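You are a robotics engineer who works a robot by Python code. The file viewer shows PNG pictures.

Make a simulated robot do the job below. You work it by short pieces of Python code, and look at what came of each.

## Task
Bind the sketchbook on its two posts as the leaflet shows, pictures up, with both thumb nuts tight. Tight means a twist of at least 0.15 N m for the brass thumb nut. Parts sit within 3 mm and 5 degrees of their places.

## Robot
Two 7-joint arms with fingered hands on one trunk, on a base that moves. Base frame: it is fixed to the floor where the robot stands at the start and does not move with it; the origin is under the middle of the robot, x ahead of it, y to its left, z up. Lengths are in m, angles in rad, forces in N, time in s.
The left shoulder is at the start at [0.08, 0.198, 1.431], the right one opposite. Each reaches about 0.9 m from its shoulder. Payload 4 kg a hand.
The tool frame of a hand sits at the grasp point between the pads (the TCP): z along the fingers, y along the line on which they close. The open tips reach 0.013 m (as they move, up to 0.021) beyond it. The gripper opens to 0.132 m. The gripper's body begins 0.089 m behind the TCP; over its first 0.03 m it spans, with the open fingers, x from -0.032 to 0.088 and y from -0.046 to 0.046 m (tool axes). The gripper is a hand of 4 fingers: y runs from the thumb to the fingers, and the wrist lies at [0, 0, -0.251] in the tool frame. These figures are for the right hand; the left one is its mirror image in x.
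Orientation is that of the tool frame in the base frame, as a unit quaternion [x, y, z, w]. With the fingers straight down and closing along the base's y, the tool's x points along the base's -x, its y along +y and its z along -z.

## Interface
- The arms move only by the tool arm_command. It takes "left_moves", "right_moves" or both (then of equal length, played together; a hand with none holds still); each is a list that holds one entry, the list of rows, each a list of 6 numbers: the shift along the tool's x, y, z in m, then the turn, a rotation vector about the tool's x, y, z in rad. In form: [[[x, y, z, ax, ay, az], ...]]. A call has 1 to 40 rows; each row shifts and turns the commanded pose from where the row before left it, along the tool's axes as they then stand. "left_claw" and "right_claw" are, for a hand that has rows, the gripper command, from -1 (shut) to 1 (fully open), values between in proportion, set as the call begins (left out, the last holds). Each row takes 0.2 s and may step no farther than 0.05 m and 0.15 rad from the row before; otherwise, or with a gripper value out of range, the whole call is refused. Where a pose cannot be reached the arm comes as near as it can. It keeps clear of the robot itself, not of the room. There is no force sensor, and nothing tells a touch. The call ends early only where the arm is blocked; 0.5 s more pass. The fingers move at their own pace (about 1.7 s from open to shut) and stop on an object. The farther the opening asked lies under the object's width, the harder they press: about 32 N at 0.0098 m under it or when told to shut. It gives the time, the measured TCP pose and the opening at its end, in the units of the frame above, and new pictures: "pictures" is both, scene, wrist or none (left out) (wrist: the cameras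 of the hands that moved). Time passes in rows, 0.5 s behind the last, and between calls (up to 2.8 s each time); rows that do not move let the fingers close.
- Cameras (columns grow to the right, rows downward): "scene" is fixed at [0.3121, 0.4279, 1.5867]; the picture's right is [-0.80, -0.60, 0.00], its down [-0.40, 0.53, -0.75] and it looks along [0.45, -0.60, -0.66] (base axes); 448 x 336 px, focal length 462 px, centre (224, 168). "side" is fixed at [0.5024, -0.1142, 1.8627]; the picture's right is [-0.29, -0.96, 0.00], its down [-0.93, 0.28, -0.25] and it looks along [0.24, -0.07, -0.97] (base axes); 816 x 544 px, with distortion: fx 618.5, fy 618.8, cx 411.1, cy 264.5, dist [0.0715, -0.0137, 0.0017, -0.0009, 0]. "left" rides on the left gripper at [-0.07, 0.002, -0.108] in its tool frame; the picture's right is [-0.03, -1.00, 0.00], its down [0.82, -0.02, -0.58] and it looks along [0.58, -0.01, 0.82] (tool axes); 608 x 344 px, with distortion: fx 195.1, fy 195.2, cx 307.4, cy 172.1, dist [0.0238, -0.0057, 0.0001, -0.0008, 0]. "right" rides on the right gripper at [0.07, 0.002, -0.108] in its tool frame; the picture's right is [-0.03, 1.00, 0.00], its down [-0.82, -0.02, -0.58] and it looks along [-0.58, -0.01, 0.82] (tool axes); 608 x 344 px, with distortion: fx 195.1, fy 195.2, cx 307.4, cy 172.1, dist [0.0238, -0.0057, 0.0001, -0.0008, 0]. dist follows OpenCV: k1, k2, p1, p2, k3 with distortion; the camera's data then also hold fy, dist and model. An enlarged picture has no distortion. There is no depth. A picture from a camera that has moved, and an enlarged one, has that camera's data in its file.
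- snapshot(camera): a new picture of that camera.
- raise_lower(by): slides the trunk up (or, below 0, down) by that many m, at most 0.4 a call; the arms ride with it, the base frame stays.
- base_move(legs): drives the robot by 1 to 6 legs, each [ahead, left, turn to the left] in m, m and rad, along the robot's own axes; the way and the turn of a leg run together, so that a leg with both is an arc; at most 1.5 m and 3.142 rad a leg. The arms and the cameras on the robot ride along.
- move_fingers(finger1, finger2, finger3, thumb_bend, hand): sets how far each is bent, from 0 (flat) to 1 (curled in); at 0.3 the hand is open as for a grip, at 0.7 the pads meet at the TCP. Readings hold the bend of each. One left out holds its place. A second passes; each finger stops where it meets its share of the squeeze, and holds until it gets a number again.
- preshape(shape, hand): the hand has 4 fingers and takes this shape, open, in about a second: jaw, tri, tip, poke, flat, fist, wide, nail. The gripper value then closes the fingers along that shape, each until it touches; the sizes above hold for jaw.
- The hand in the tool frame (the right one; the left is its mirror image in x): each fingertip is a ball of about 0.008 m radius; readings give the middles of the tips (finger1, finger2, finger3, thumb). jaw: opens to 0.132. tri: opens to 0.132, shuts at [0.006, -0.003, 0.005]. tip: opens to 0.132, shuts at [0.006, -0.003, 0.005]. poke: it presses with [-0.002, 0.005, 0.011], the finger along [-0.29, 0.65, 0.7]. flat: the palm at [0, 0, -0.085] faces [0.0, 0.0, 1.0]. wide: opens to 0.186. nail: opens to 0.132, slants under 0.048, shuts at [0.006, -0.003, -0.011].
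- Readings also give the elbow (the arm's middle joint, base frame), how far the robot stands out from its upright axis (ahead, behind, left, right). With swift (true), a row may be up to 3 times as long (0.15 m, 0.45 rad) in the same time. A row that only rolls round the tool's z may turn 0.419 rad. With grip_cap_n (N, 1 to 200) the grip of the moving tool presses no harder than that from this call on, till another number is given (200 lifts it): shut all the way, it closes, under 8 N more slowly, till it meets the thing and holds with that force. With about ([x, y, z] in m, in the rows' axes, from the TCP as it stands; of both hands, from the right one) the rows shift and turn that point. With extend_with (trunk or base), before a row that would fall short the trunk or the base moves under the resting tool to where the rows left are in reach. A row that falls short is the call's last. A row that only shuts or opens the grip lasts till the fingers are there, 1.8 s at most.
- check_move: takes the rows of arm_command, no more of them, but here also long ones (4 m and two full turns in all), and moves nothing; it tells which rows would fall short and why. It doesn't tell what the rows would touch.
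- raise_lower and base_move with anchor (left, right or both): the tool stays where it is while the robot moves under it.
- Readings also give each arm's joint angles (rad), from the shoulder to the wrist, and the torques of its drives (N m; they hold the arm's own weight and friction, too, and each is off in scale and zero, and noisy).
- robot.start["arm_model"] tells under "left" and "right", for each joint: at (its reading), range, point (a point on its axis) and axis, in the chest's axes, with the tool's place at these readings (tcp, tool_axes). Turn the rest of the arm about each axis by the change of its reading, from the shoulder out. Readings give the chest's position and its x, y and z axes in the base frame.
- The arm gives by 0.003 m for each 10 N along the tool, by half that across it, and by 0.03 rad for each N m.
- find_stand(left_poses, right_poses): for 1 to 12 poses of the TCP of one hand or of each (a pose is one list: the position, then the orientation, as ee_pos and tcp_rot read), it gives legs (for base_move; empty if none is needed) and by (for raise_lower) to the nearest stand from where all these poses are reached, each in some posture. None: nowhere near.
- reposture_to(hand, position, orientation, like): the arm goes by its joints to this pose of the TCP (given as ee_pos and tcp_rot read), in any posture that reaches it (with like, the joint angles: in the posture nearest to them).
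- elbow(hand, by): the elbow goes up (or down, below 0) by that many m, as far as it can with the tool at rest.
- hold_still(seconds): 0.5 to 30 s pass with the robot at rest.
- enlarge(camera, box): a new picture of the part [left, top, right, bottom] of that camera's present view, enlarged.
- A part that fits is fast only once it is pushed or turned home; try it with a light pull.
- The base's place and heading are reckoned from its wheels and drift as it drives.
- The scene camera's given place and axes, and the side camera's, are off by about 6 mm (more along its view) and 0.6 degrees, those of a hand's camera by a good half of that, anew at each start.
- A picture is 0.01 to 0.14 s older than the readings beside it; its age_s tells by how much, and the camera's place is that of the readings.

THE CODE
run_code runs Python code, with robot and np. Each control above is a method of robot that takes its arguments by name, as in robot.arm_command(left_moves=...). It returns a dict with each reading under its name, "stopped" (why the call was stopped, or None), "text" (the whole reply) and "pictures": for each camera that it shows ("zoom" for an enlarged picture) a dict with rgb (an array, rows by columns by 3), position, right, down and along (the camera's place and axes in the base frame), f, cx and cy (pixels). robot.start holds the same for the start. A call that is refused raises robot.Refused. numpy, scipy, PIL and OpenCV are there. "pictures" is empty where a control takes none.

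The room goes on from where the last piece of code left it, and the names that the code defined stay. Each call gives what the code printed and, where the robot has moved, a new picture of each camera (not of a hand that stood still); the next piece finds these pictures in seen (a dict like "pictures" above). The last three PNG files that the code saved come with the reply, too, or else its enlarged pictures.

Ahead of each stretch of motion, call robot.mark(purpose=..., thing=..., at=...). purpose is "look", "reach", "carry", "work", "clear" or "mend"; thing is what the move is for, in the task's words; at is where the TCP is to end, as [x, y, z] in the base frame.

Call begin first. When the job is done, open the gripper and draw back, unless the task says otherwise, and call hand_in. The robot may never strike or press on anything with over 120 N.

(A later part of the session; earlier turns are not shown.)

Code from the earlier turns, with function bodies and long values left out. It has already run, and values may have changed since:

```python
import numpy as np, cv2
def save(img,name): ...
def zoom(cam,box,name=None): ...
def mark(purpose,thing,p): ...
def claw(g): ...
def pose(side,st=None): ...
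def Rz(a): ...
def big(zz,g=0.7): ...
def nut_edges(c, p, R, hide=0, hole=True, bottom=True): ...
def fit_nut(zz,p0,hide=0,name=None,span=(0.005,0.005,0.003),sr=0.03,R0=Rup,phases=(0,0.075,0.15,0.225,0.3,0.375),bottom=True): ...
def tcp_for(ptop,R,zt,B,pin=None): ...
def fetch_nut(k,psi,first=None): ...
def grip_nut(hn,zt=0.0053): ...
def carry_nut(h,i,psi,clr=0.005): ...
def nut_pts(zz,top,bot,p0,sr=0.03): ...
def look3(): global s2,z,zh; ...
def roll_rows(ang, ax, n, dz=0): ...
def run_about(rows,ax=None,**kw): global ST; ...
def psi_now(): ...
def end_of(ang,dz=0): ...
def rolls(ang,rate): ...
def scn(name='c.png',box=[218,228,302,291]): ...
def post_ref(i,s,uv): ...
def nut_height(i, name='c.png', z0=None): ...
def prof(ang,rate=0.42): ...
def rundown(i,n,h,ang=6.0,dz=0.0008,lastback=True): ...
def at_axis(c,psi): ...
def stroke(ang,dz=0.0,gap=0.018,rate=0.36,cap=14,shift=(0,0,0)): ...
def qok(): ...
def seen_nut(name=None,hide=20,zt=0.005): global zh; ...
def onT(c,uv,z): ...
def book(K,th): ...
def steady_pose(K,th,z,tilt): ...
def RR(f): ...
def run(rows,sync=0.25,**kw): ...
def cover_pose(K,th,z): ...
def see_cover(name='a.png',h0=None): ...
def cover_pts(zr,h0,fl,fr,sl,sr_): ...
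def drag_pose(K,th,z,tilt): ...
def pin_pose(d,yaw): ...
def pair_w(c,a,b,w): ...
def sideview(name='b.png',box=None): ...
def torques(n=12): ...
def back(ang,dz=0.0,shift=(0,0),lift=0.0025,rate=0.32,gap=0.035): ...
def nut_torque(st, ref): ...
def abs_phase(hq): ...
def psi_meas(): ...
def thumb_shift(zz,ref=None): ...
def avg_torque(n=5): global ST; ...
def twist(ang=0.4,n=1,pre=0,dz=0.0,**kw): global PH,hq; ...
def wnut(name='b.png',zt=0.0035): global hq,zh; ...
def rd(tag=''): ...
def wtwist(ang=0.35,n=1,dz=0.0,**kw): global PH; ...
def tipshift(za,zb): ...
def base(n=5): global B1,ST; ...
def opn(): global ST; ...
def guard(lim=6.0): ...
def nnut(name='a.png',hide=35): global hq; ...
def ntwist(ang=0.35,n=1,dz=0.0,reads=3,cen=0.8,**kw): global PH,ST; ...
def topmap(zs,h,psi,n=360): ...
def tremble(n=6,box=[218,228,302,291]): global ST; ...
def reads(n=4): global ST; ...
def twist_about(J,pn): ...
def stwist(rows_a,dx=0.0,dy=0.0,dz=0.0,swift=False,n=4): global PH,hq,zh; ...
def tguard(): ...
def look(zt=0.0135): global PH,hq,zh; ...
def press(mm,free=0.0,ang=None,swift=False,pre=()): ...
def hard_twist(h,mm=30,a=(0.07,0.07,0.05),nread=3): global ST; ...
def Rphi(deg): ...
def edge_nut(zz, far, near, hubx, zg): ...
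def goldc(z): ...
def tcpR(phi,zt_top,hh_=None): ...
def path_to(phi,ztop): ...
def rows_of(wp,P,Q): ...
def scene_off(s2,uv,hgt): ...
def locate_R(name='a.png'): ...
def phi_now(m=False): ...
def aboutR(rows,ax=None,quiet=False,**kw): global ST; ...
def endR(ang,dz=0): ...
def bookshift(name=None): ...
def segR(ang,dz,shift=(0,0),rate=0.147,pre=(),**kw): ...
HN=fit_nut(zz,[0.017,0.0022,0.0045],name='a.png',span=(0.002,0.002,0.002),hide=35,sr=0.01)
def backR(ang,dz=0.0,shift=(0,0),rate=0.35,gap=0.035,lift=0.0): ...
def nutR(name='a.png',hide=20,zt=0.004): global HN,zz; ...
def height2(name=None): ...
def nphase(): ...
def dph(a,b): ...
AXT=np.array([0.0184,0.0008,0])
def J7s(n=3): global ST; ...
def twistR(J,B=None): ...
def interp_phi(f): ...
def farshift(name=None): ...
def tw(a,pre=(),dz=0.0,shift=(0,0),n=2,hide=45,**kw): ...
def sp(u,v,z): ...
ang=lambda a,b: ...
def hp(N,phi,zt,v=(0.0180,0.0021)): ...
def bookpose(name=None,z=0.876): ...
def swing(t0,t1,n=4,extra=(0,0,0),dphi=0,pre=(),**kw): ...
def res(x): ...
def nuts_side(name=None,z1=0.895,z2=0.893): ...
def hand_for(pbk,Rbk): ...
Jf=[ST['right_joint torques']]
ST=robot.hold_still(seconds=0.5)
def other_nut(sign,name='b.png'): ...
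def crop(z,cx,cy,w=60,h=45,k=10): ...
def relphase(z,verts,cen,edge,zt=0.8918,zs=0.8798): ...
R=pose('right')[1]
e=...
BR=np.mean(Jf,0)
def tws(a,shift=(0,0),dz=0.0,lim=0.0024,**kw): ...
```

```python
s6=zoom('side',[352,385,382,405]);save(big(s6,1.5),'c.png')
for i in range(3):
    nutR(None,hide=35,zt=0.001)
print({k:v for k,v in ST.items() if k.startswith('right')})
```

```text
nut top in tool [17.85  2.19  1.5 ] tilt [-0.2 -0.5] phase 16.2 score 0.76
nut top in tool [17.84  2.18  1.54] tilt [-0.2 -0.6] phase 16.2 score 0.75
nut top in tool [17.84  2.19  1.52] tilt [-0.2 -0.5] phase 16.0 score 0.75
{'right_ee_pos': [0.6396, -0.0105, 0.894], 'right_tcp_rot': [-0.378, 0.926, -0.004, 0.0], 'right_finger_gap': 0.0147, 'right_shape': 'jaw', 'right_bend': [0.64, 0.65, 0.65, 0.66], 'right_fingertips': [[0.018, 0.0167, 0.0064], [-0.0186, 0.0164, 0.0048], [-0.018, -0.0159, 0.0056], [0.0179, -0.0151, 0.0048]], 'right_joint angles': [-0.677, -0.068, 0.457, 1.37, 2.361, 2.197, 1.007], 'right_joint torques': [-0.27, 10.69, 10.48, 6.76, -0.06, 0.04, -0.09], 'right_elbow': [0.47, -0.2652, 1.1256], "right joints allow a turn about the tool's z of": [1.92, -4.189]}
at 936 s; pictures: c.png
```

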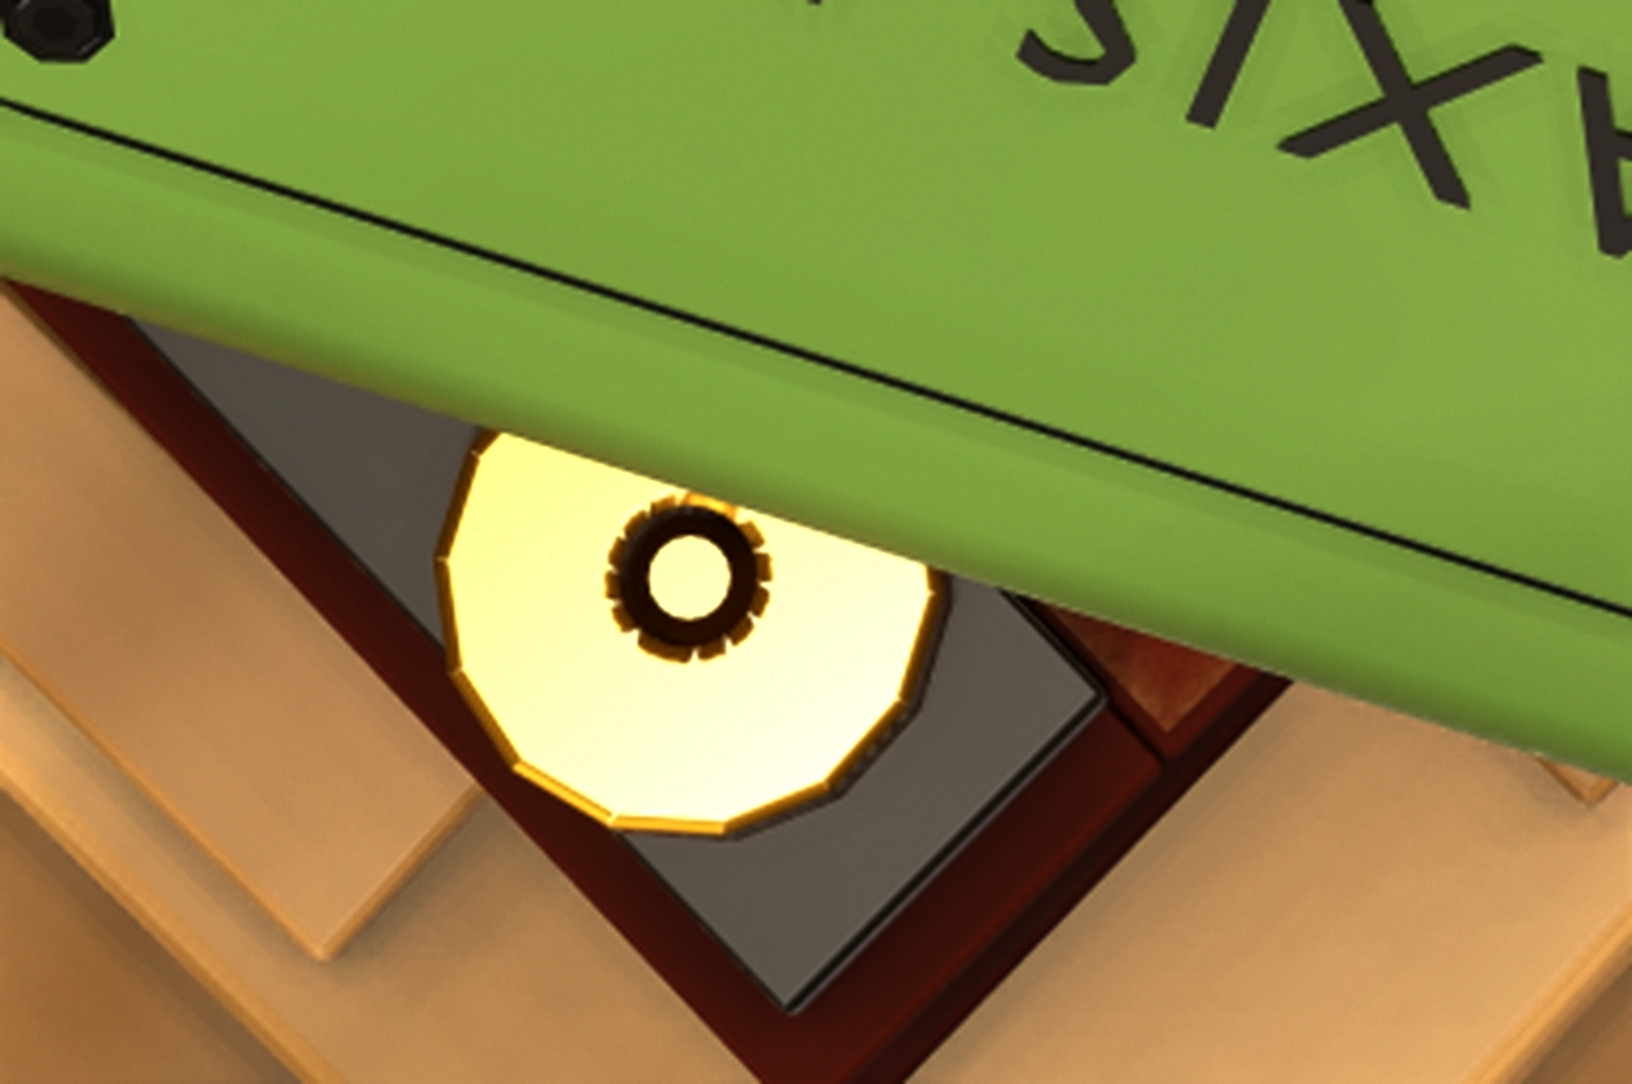

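```python
relphase(s6,[(446,558),(460,670),(520,761),(615,815),(723,822),(826,781),(899,700),(930,593)],(689,576),[(130,318),(787,1009)])
mark('clear','brass thumb nut',pose('right')[0])
aboutR([[0.]*6],ax=AXT,right_claw=claw(0.035));Jf.append(ST['right_joint torques'])
nutR('a.png',zt=0.001);print(' abs phase %.1f'%((nphase()-phi_now(True))%(360/14)))
e=HN[0]-[0.0180,0.0023,0.0012];a_=np.radians(dph(nphase(),13.3));print('off',e*1000,np.degrees(a_))
mark('reach','brass thumb nut',pose('right')[0]+pose('right')[1]@e)
aboutR([[*(e*0.9),0,0,a_]],ax=AXT);Jf.append(ST['right_joint torques'])
nutR('a.png',zt=0.001);e=HN[0]-[0.0180,0.0023,0.0012];print('off',e*1000)
```

```text
r 11.95 yaw -2.33 [10.6 10.  10.1  9.8  9.8  9.6 10.1 10. ] -> 10.0
t 937.1 phi -165 axis [ 37.2  -1.4 894.3] d [ 2.5 -1.7  5.5] dRz -0.4 tips y [ 25.4  24.6 -25.1 -24.6] q [-0.679, -0.068, 0.456, 1.37, 2.363, 2.196, 1.009] tq [0.09, 10.69, 10.63, 7.0, 0.0, 0.2, -0.13]
nut top in tool [17.54  2.1   0.95] tilt [-0.3 -0.6] phase 16.1 score 0.82
 abs phase 1.9
off [-0.4647 -0.1999 -0.2461] 2.8129185702964428
t 937.6 phi -168 axis [ 36.5  -1.3 894.6] d [ 1.4 -1.5  5.5] dRz -0.1 tips y [ 25.7  24.6 -25.1 -25.9] q [-0.674, -0.066, 0.454, 1.374, 2.36, 2.201, 1.045] tq [0.19, 10.31, 10.3, 7.15, 0.02, 0.21, -0.05]
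nut top in tool [17.64  2.82  1.46] tilt [-0.3 -0.7] phase 13.6 score 0.74
off [-0.3639  0.524   0.2602]
at 938 s; pictures: scene, right, side, a.png
```

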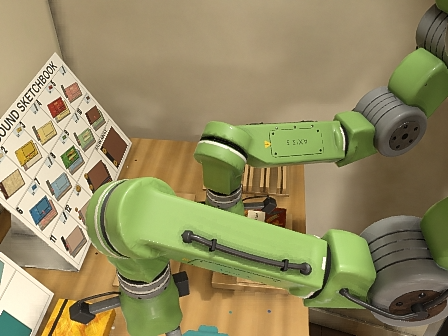

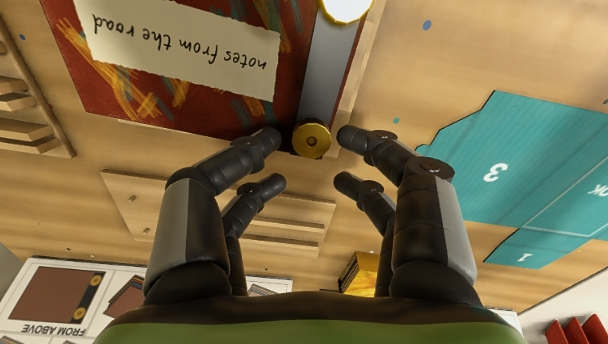

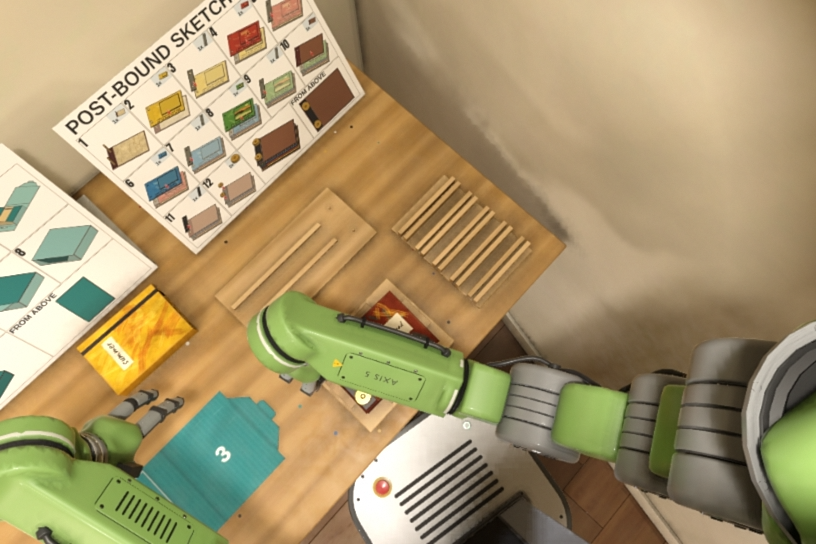

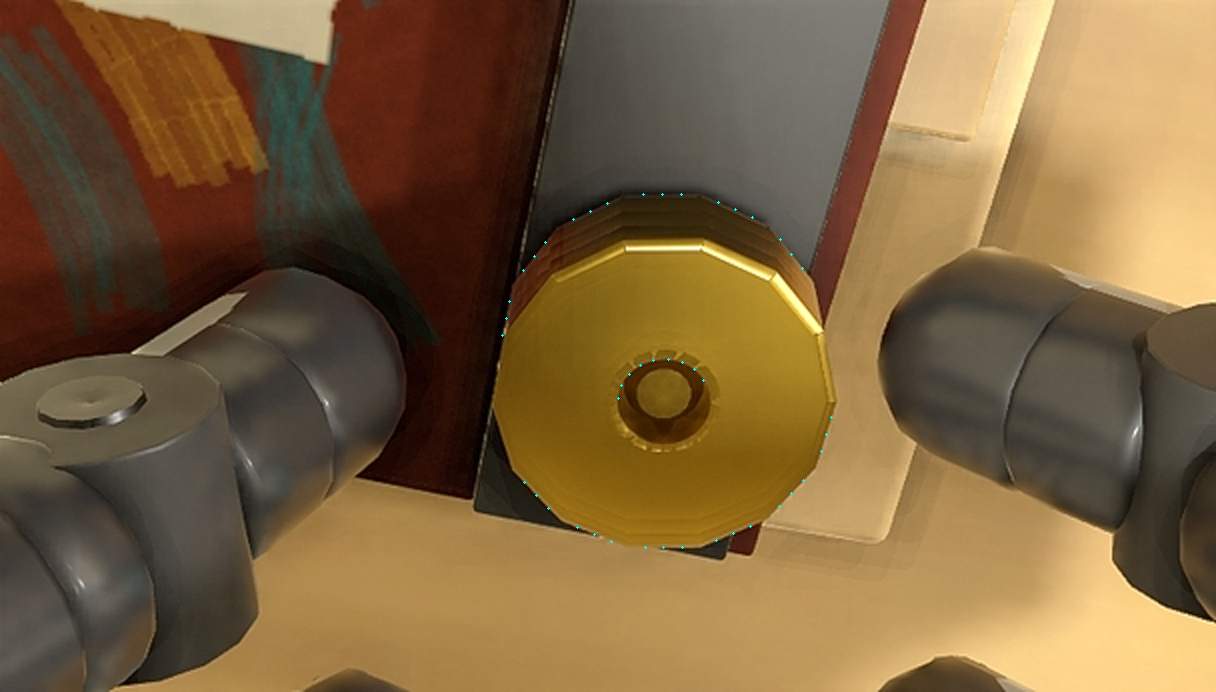

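```python
BR=np.mean(Jf,0);print(BR)
mark('work','brass thumb nut',endR(0.14))
aboutR([[-0.0002,0.0004,0,0,0,0]]+[[0.]*6]*3+[[0,0,0,0,0,0.07]]*2,ax=AXT,right_claw=-1,grip_cap_n=20)
print((np.array(ST['right_fingertips'])*1000).round(1).tolist())
nutR('a.png',hide=35,zt=0.001);print(' abs phase %.1f'%((nphase()-phi_now(True))%(360/14)));twistR(ST['right_joint torques']);bookpose(None,0.8745)
```

```text
[-0.03   10.4933 10.8267  6.9133  0.0067  0.1833 -0.12  ]
t 939.9 phi -176 axis [ 37.7  -0.6 892.1] d [ 2.5 -1.2  3.1] dRz -0.2 tips y [ 17.2   3.2  -7.1 -16.4] q [-0.67, -0.065, 0.436, 1.389, 2.363, 2.194, 1.189] tq [-0.22, 10.75, 10.3, 6.71, -0.04, 0.38, -0.12]
[[18.3, 17.2, 4.4], [-18.4, 3.2, 4.6], [-18.3, -7.1, 4.3], [18.3, -16.4, 3.8]]
nut top in tool [18.49  2.15  0.58] tilt [-0.4 -0.3] phase 5.3 score 0.81
 abs phase 1.6
on nut: F [ 1.1 -0.6 -0.6] twist 0.013
book yaw -2.8 far +X corner [  52.4 -148.1]
at 940 s; pictures: scene, right, side, a.png
```

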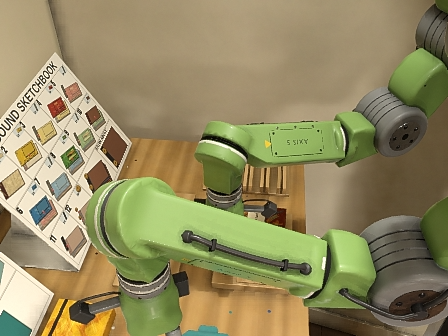

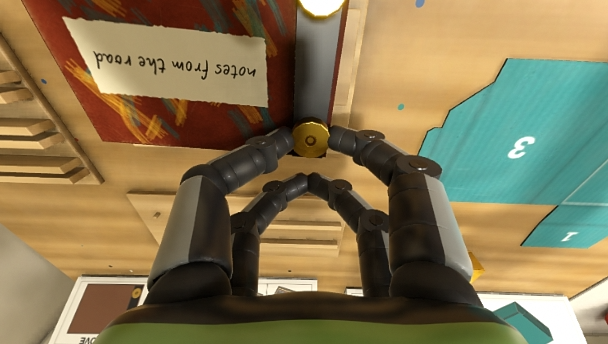

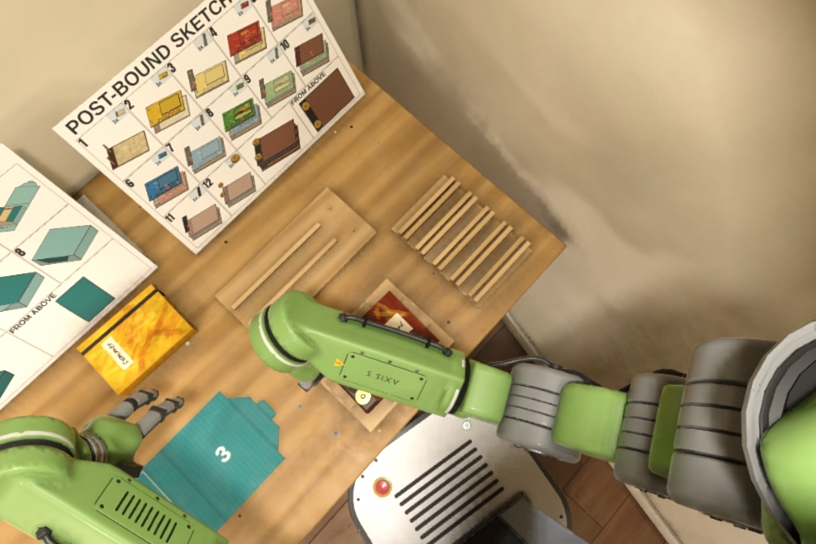

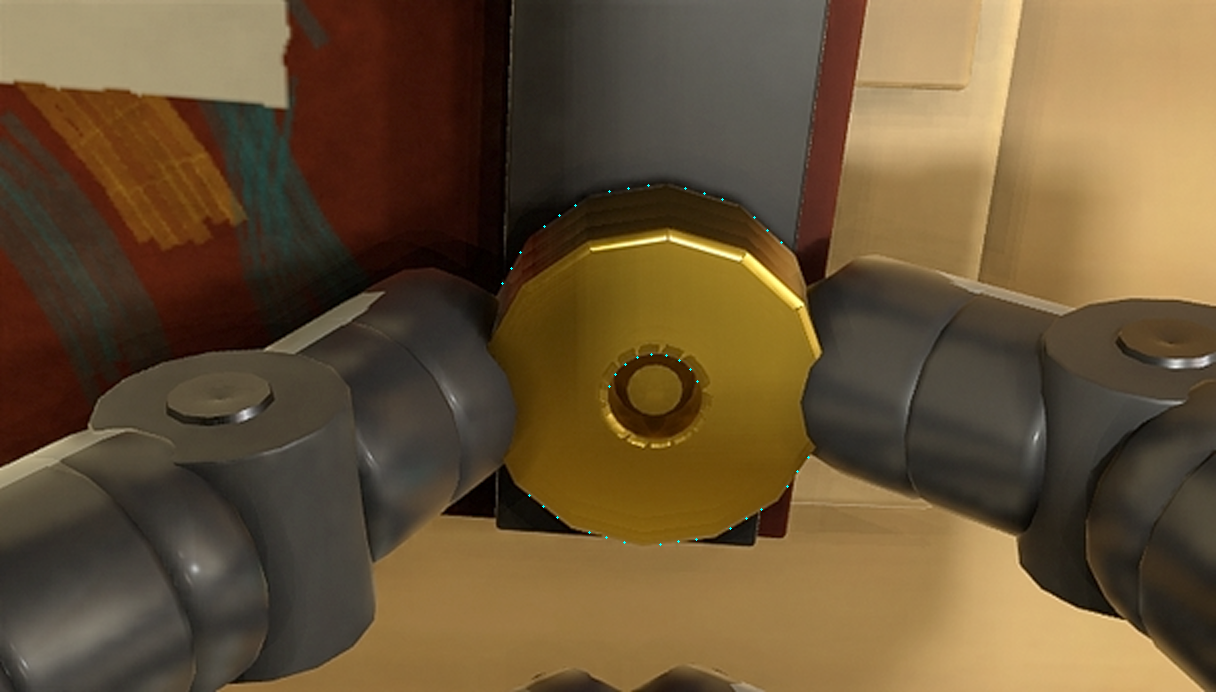

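```python
for k in range(3):
    T_,ok=tws(0.055,lim=0.0017)
    f=np.array(ST['right_fingertips'])*1000
    if not ok or f[0,1]-f[3,1]<32 or T_>0.23 or 14<nphase()<18.5: break
```

```text
t 940.5 phi -179 axis [ 38.1  -0.7 893. ] d [ 2.8 -1.2  4. ] dRz -0.1 tips y [ 17.2   3.2  -7.1 -16.4] q [-0.67, -0.061, 0.433, 1.389, 2.36, 2.199, 1.236] tq [0.05, 11.34, 10.85, 7.55, -0.03, 0.31, 0.02]
 tips [[18.3, 17.2, 4.4], [18.3, -16.4, 3.8]]
nut top in tool [18.5   1.91  0.68] tilt [-0.4 -0.3] phase 3.4 score 0.78
 abs phase 2.8
on nut: F [ 0.2 -0.2 -1.6] twist 0.144
book yaw -2.9 far +X corner [  52.4 -148.1]
t 941.1 phi 178 axis [ 38.1  -0.6 893.5] d [ 2.8 -1.1  4.5] dRz 0.0 tips y [ 17.2   3.2  -7.1 -16.4] q [-0.67, -0.058, 0.428, 1.393, 2.354, 2.204, 1.288] tq [-0.6, 12.04, 11.28, 7.61, 0.29, 0.4, 0.11]
 tips [[18.3, 17.2, 4.4], [18.3, -16.4, 3.8]]
nut top in tool [18.42  1.65  0.56] tilt [-0.6 -0.5] phase 25.6 score 0.80
 abs phase 2.3
on nut: F [-0.1  1.5 -1.4] twist 0.202
book yaw -2.6 far +X corner [  52.4 -148.1]
t 941.6 phi 174 axis [ 38.1  -0.7 892.6] d [ 2.8 -1.2  3.6] dRz 0.1 tips y [ 17.2   3.2  -7.1 -15.9] q [-0.667, -0.058, 0.424, 1.396, 2.353, 2.21, 1.335] tq [0.2, 12.41, 11.45, 7.73, 0.13, 0.3, 0.07]
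 tips [[18.3, 17.2, 4.4], [17.5, -15.9, 4.0]]
nut top in tool [18.28  1.66  0.77] tilt [-0.9 -0.5] phase 21.7 score 0.82
 abs phase 1.5
on nut: F [-0.3  0.8 -2.2] twist 0.175
book yaw -2.9 far +X corner [  52.  -148.5]
at 942 s; pictures: scene, right, side, a.png
```

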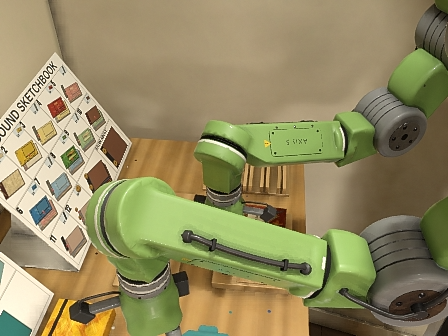

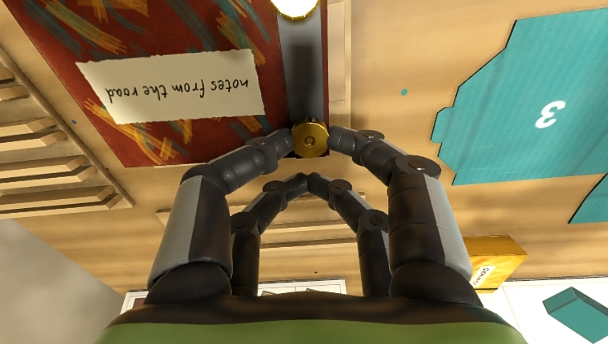

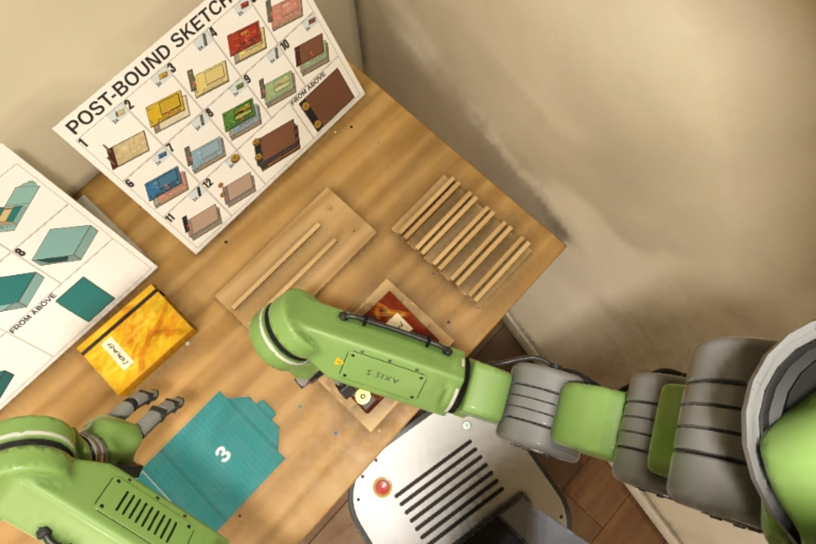

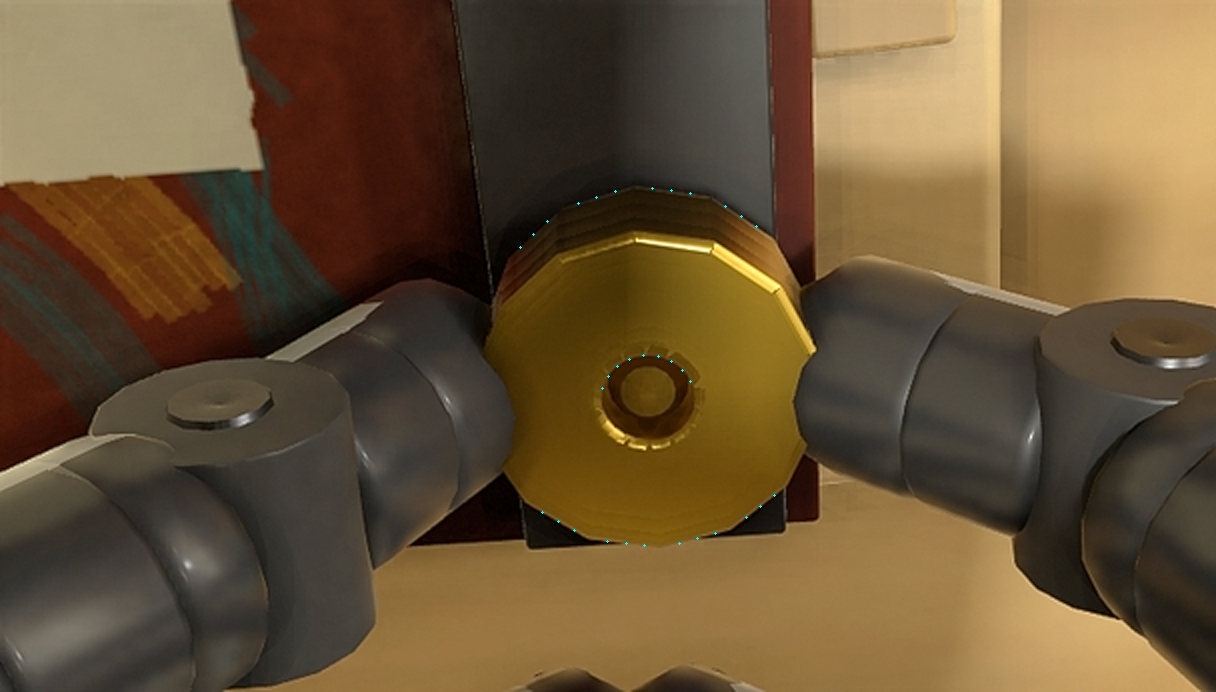

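```python
T_=twistR(J7s(3))
nutR(None,hide=35,zt=0.001)
T_,ok=tws(0.055,lim=0.0017)
if ok:
    T_=twistR(J7s(3));nutR('a.png',hide=35,zt=0.001);print(' abs phase %.1f'%((nphase()-phi_now(True))%(360/14)))
s6=zoom('side',[352,385,382,405]);save(big(s6,1.5),'c.png')
```

```text
J7 [0.07 0.05 0.11 0.04] mean [ 0.152 11.98  11.732  7.895  0.075  0.232  0.068]
on nut: F [-0.5  0.7 -2.2] twist 0.174
nut top in tool [18.32  1.72  0.79] tilt [-0.5 -0.5] phase 22.9 score 0.81
t 944.1 phi 171 axis [ 37.8   0.1 893.2] d [ 2.5 -0.4  4.2] dRz 0.0 tips y [ 17.2   3.2  -7.1 -15.9] q [-0.661, -0.058, 0.419, 1.405, 2.353, 2.211, 1.388] tq [-0.35, 10.56, 11.06, 7.41, 0.15, 0.59, 0.07]
 tips [[18.3, 17.2, 4.4], [17.5, -15.9, 4.0]]
nut top in tool [18.18  1.71  0.71] tilt [-0.3 -0.6] phase 21.2 score 0.84
 abs phase 4.2
on nut: F [ 1.3 -0.1 -2. ] twist 0.193
book yaw -2.9 far +X corner [  52.  -148.5]
J7 [0.07 0.08 0.11 0.09] mean [-0.222 10.422 10.845  7.225  0.275  0.645  0.088]
on nut: F [ 1.5  0.4 -1.4] twist 0.202
nut top in tool [18.21  1.89  0.67] tilt [-0.4 -0.6] phase 22.0 score 0.83
 abs phase 5.0
at 946 s; pictures: scene, right, side, a.png, c.png
```

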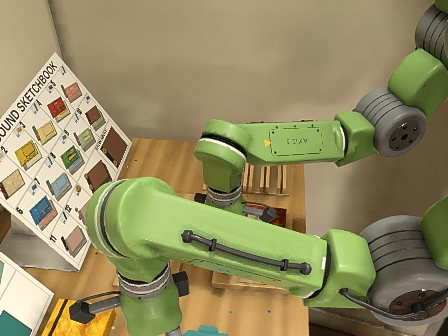

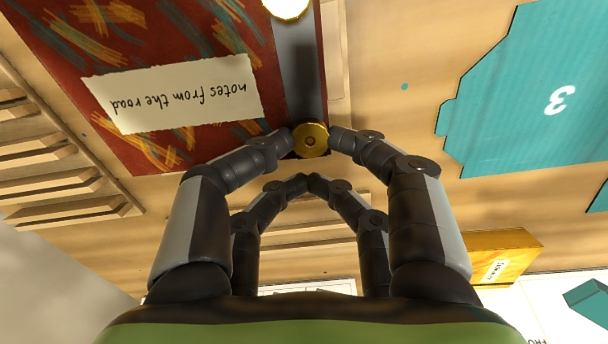

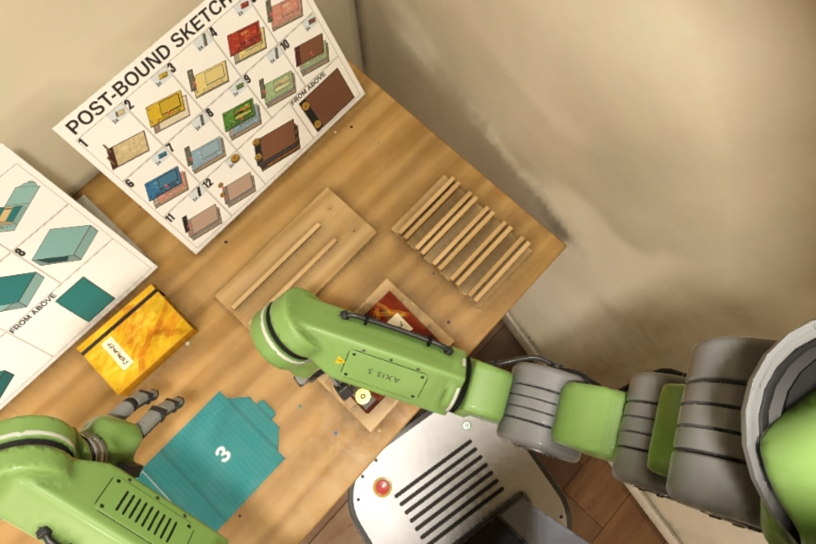

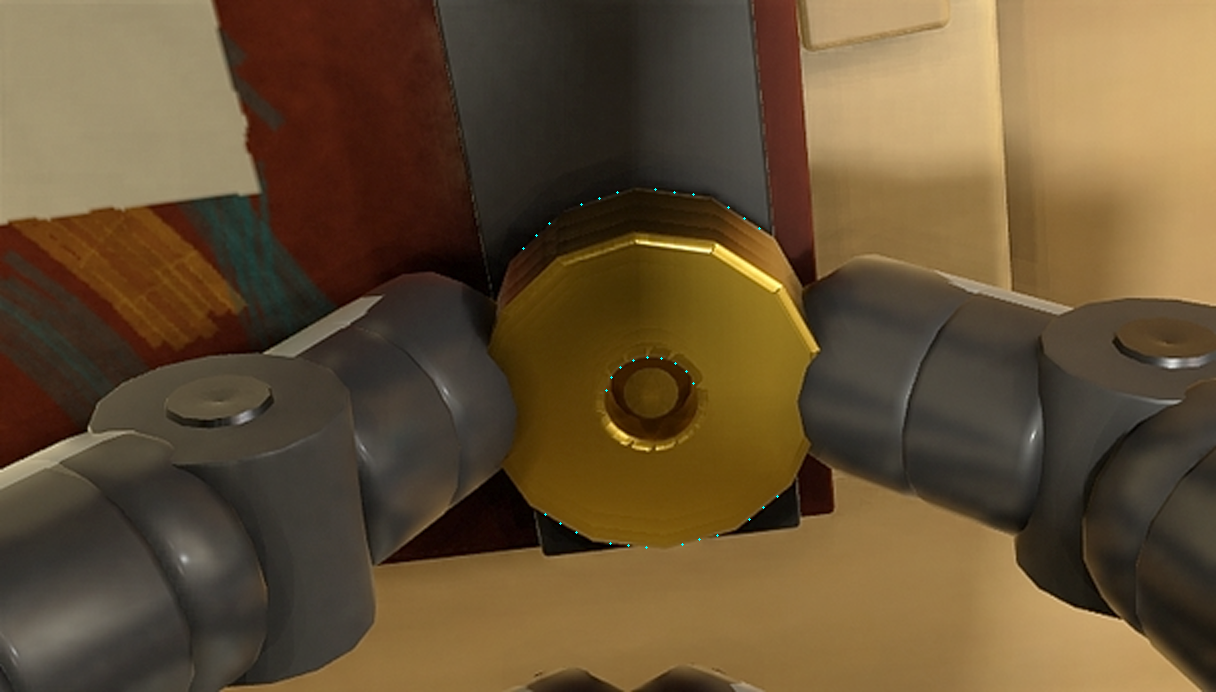

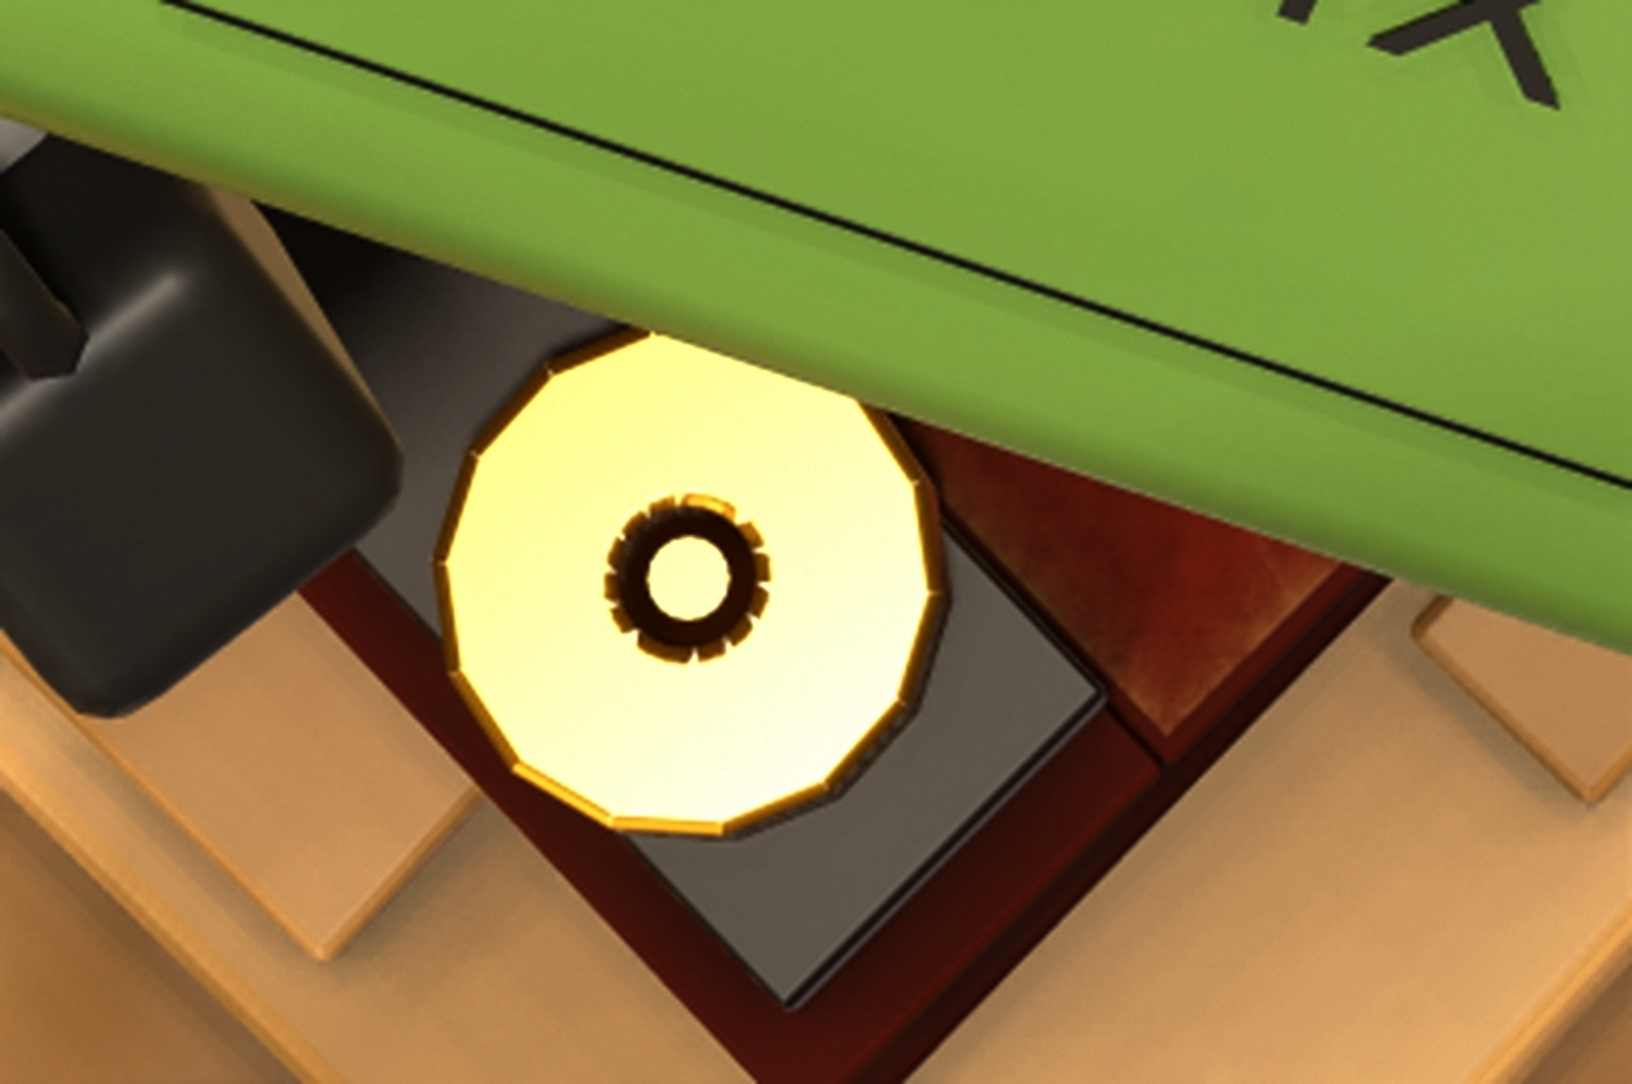

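```python
for k in range(3):
    T_,ok=tws(0.075,lim=0.0017)
    f=np.array(ST['right_fingertips'])*1000
    if not ok or f[0,1]-f[3,1]<31.5: break
    T_=twistR(J7s(2))
    if T_>0.26 or 13<nphase()<18.5: break
```

```text
t 947.4 phi 167 axis [ 37.3   0.1 893.4] d [ 2.  -0.3  4.5] dRz 0.3 tips y [ 17.2   3.2  -7.1 -16.2] q [-0.661, -0.063, 0.415, 1.419, 2.353, 2.208, 1.457] tq [0.15, 11.93, 12.46, 8.64, 0.11, 0.36, 0.19]
 tips [[18.3, 17.2, 4.4], [18.2, -16.2, 4.3]]
nut top in tool [18.48  1.7   1.15] tilt [-0.2 -0.2] phase 17.8 score 0.81
 abs phase 4.8
on nut: F [-0.2  0.7 -4.1] twist 0.296
book yaw -2.9 far +X corner [  52.  -148.5]
J7 [0.19 0.21 0.21] mean [-0.09  12.247 12.293  8.453  0.127  0.347  0.203]
on nut: F [-0.4  1.  -3.6] twist 0.304
at 948 s; pictures: scene, right, side, a.png
```

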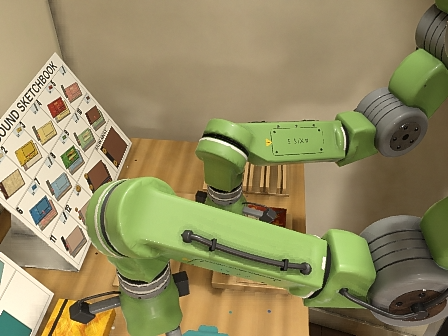

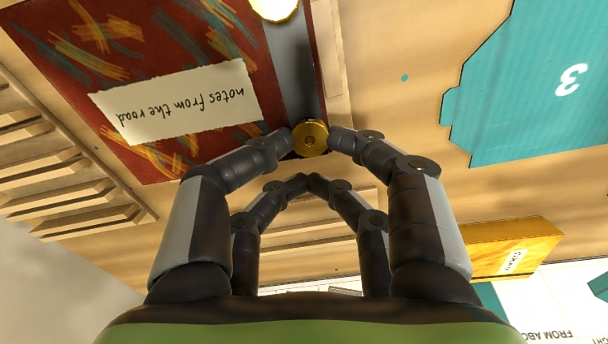

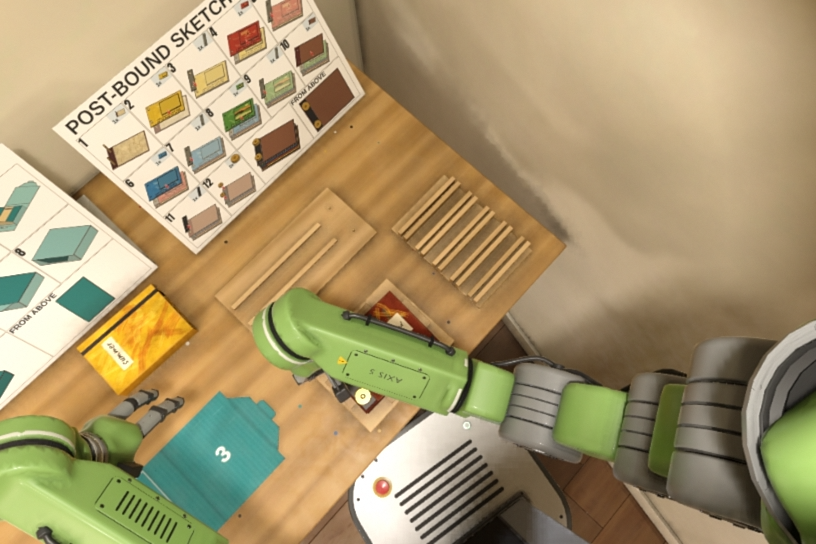

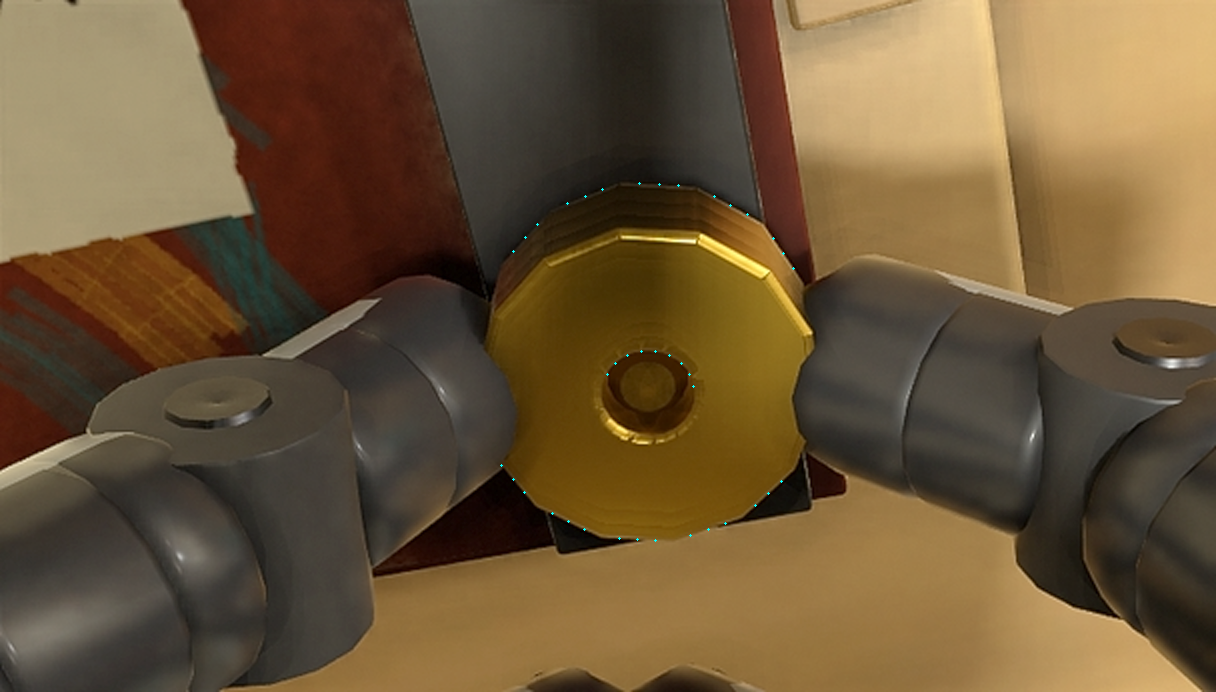

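```python
mark('clear','brass thumb nut',pose('right')[0])
aboutR([[0.]*6],ax=AXT,right_claw=claw(0.036))
nutR(None,zt=0.001);print('nut 1 abs phase %.1f'%((nphase()-phi_now(True))%(360/14)))
pe,Re=pose('right');a0=pe+Re@AXT;a1=np.array([-0.0388,0.0012,0.8915]);ph_a=phi_now()-360 if phi_now()>0 else phi_now();ph_b=1.0;print(a0,ph_a)
n=13;w=np.ones(n);w[0]=w[-1]=0.5;f=np.r_[0,np.cumsum(w)/w.sum()]
pts=[(a0,ph_a),(a0+[0,0,0.008],ph_a),(a0+[0,0,0.018],ph_a)]+[(np.r_[a0[:2]+(a1-a0)[:2]*x,0.911],ph_a+(ph_b-ph_a)*x) for x in f[1:]]+[(np.r_[a1[:2],0.902],ph_b),(np.r_[a1[:2],0.8945],ph_b),(a1,ph_b)]
rows=[]
for (p0,f0),(p1,f1) in zip(pts[:-1],pts[1:]): rows.append([*(Rphi(f0).T@(p1-p0)),0,0,-np.radians(f1-f0)])
t_=robot.check_move(right_moves=[rows_of([(p-Rphi(f_)@AXT,Rphi(f_)) for p,f_ in pts[1:]],pe,Re)])['text'];print(t_[:60]);assert t_.startswith('every')
mark('reach','brass thumb nut',a1-Rphi(ph_b)@AXT)
aboutR(rows,ax=AXT,swift=True);Jf=[ST['right_joint torques']]
nutR('a.png',zt=0.004);print('nut 2 abs phase %.1f'%((nphase()-phi_now(True))%(360/14)));bookpose('b.png',0.8745)
```

```text
t 950.4 phi 167 axis [ 37.3   2.7 894.4] d [2.  2.  5.5] dRz -0.4 tips y [ 26.1  26.3 -25.7 -25.9] q [-0.663, -0.061, 0.415, 1.419, 2.351, 2.213, 1.464] tq [-0.45, 10.4, 10.38, 7.15, 0.06, 0.16, -0.07]
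nut top in tool [17.73  0.89  1.79] tilt [-0.2 -0.2] phase 17.1 score 0.80
nut 1 abs phase 4.8
[0.0353 0.0005 0.889 ] -193.0341609552246
every row is in reach
right fingertips at the last pose, as 
t 954.3 phi 1 axis [-37.    0.6 896.2] d [ 1.9 -0.5  4.7] dRz -0.3 tips y [ 26.1  26.3 -25.7 -25.9] q [-0.834, -0.613, 0.922, 1.382, 2.429, 2.091, -1.676] tq [0.19, 5.43, 10.46, 7.34, 0.0, 0.12, -0.08]
nut top in tool [19.84  0.47  3.6 ] tilt [ 0.2 -0.3] phase 12.9 score 0.88
nut 2 abs phase 12.2
book yaw -2.9 far +X corner [  52.  -148.5]
at 954 s; pictures: scene, right, side, a.png, b.png
```

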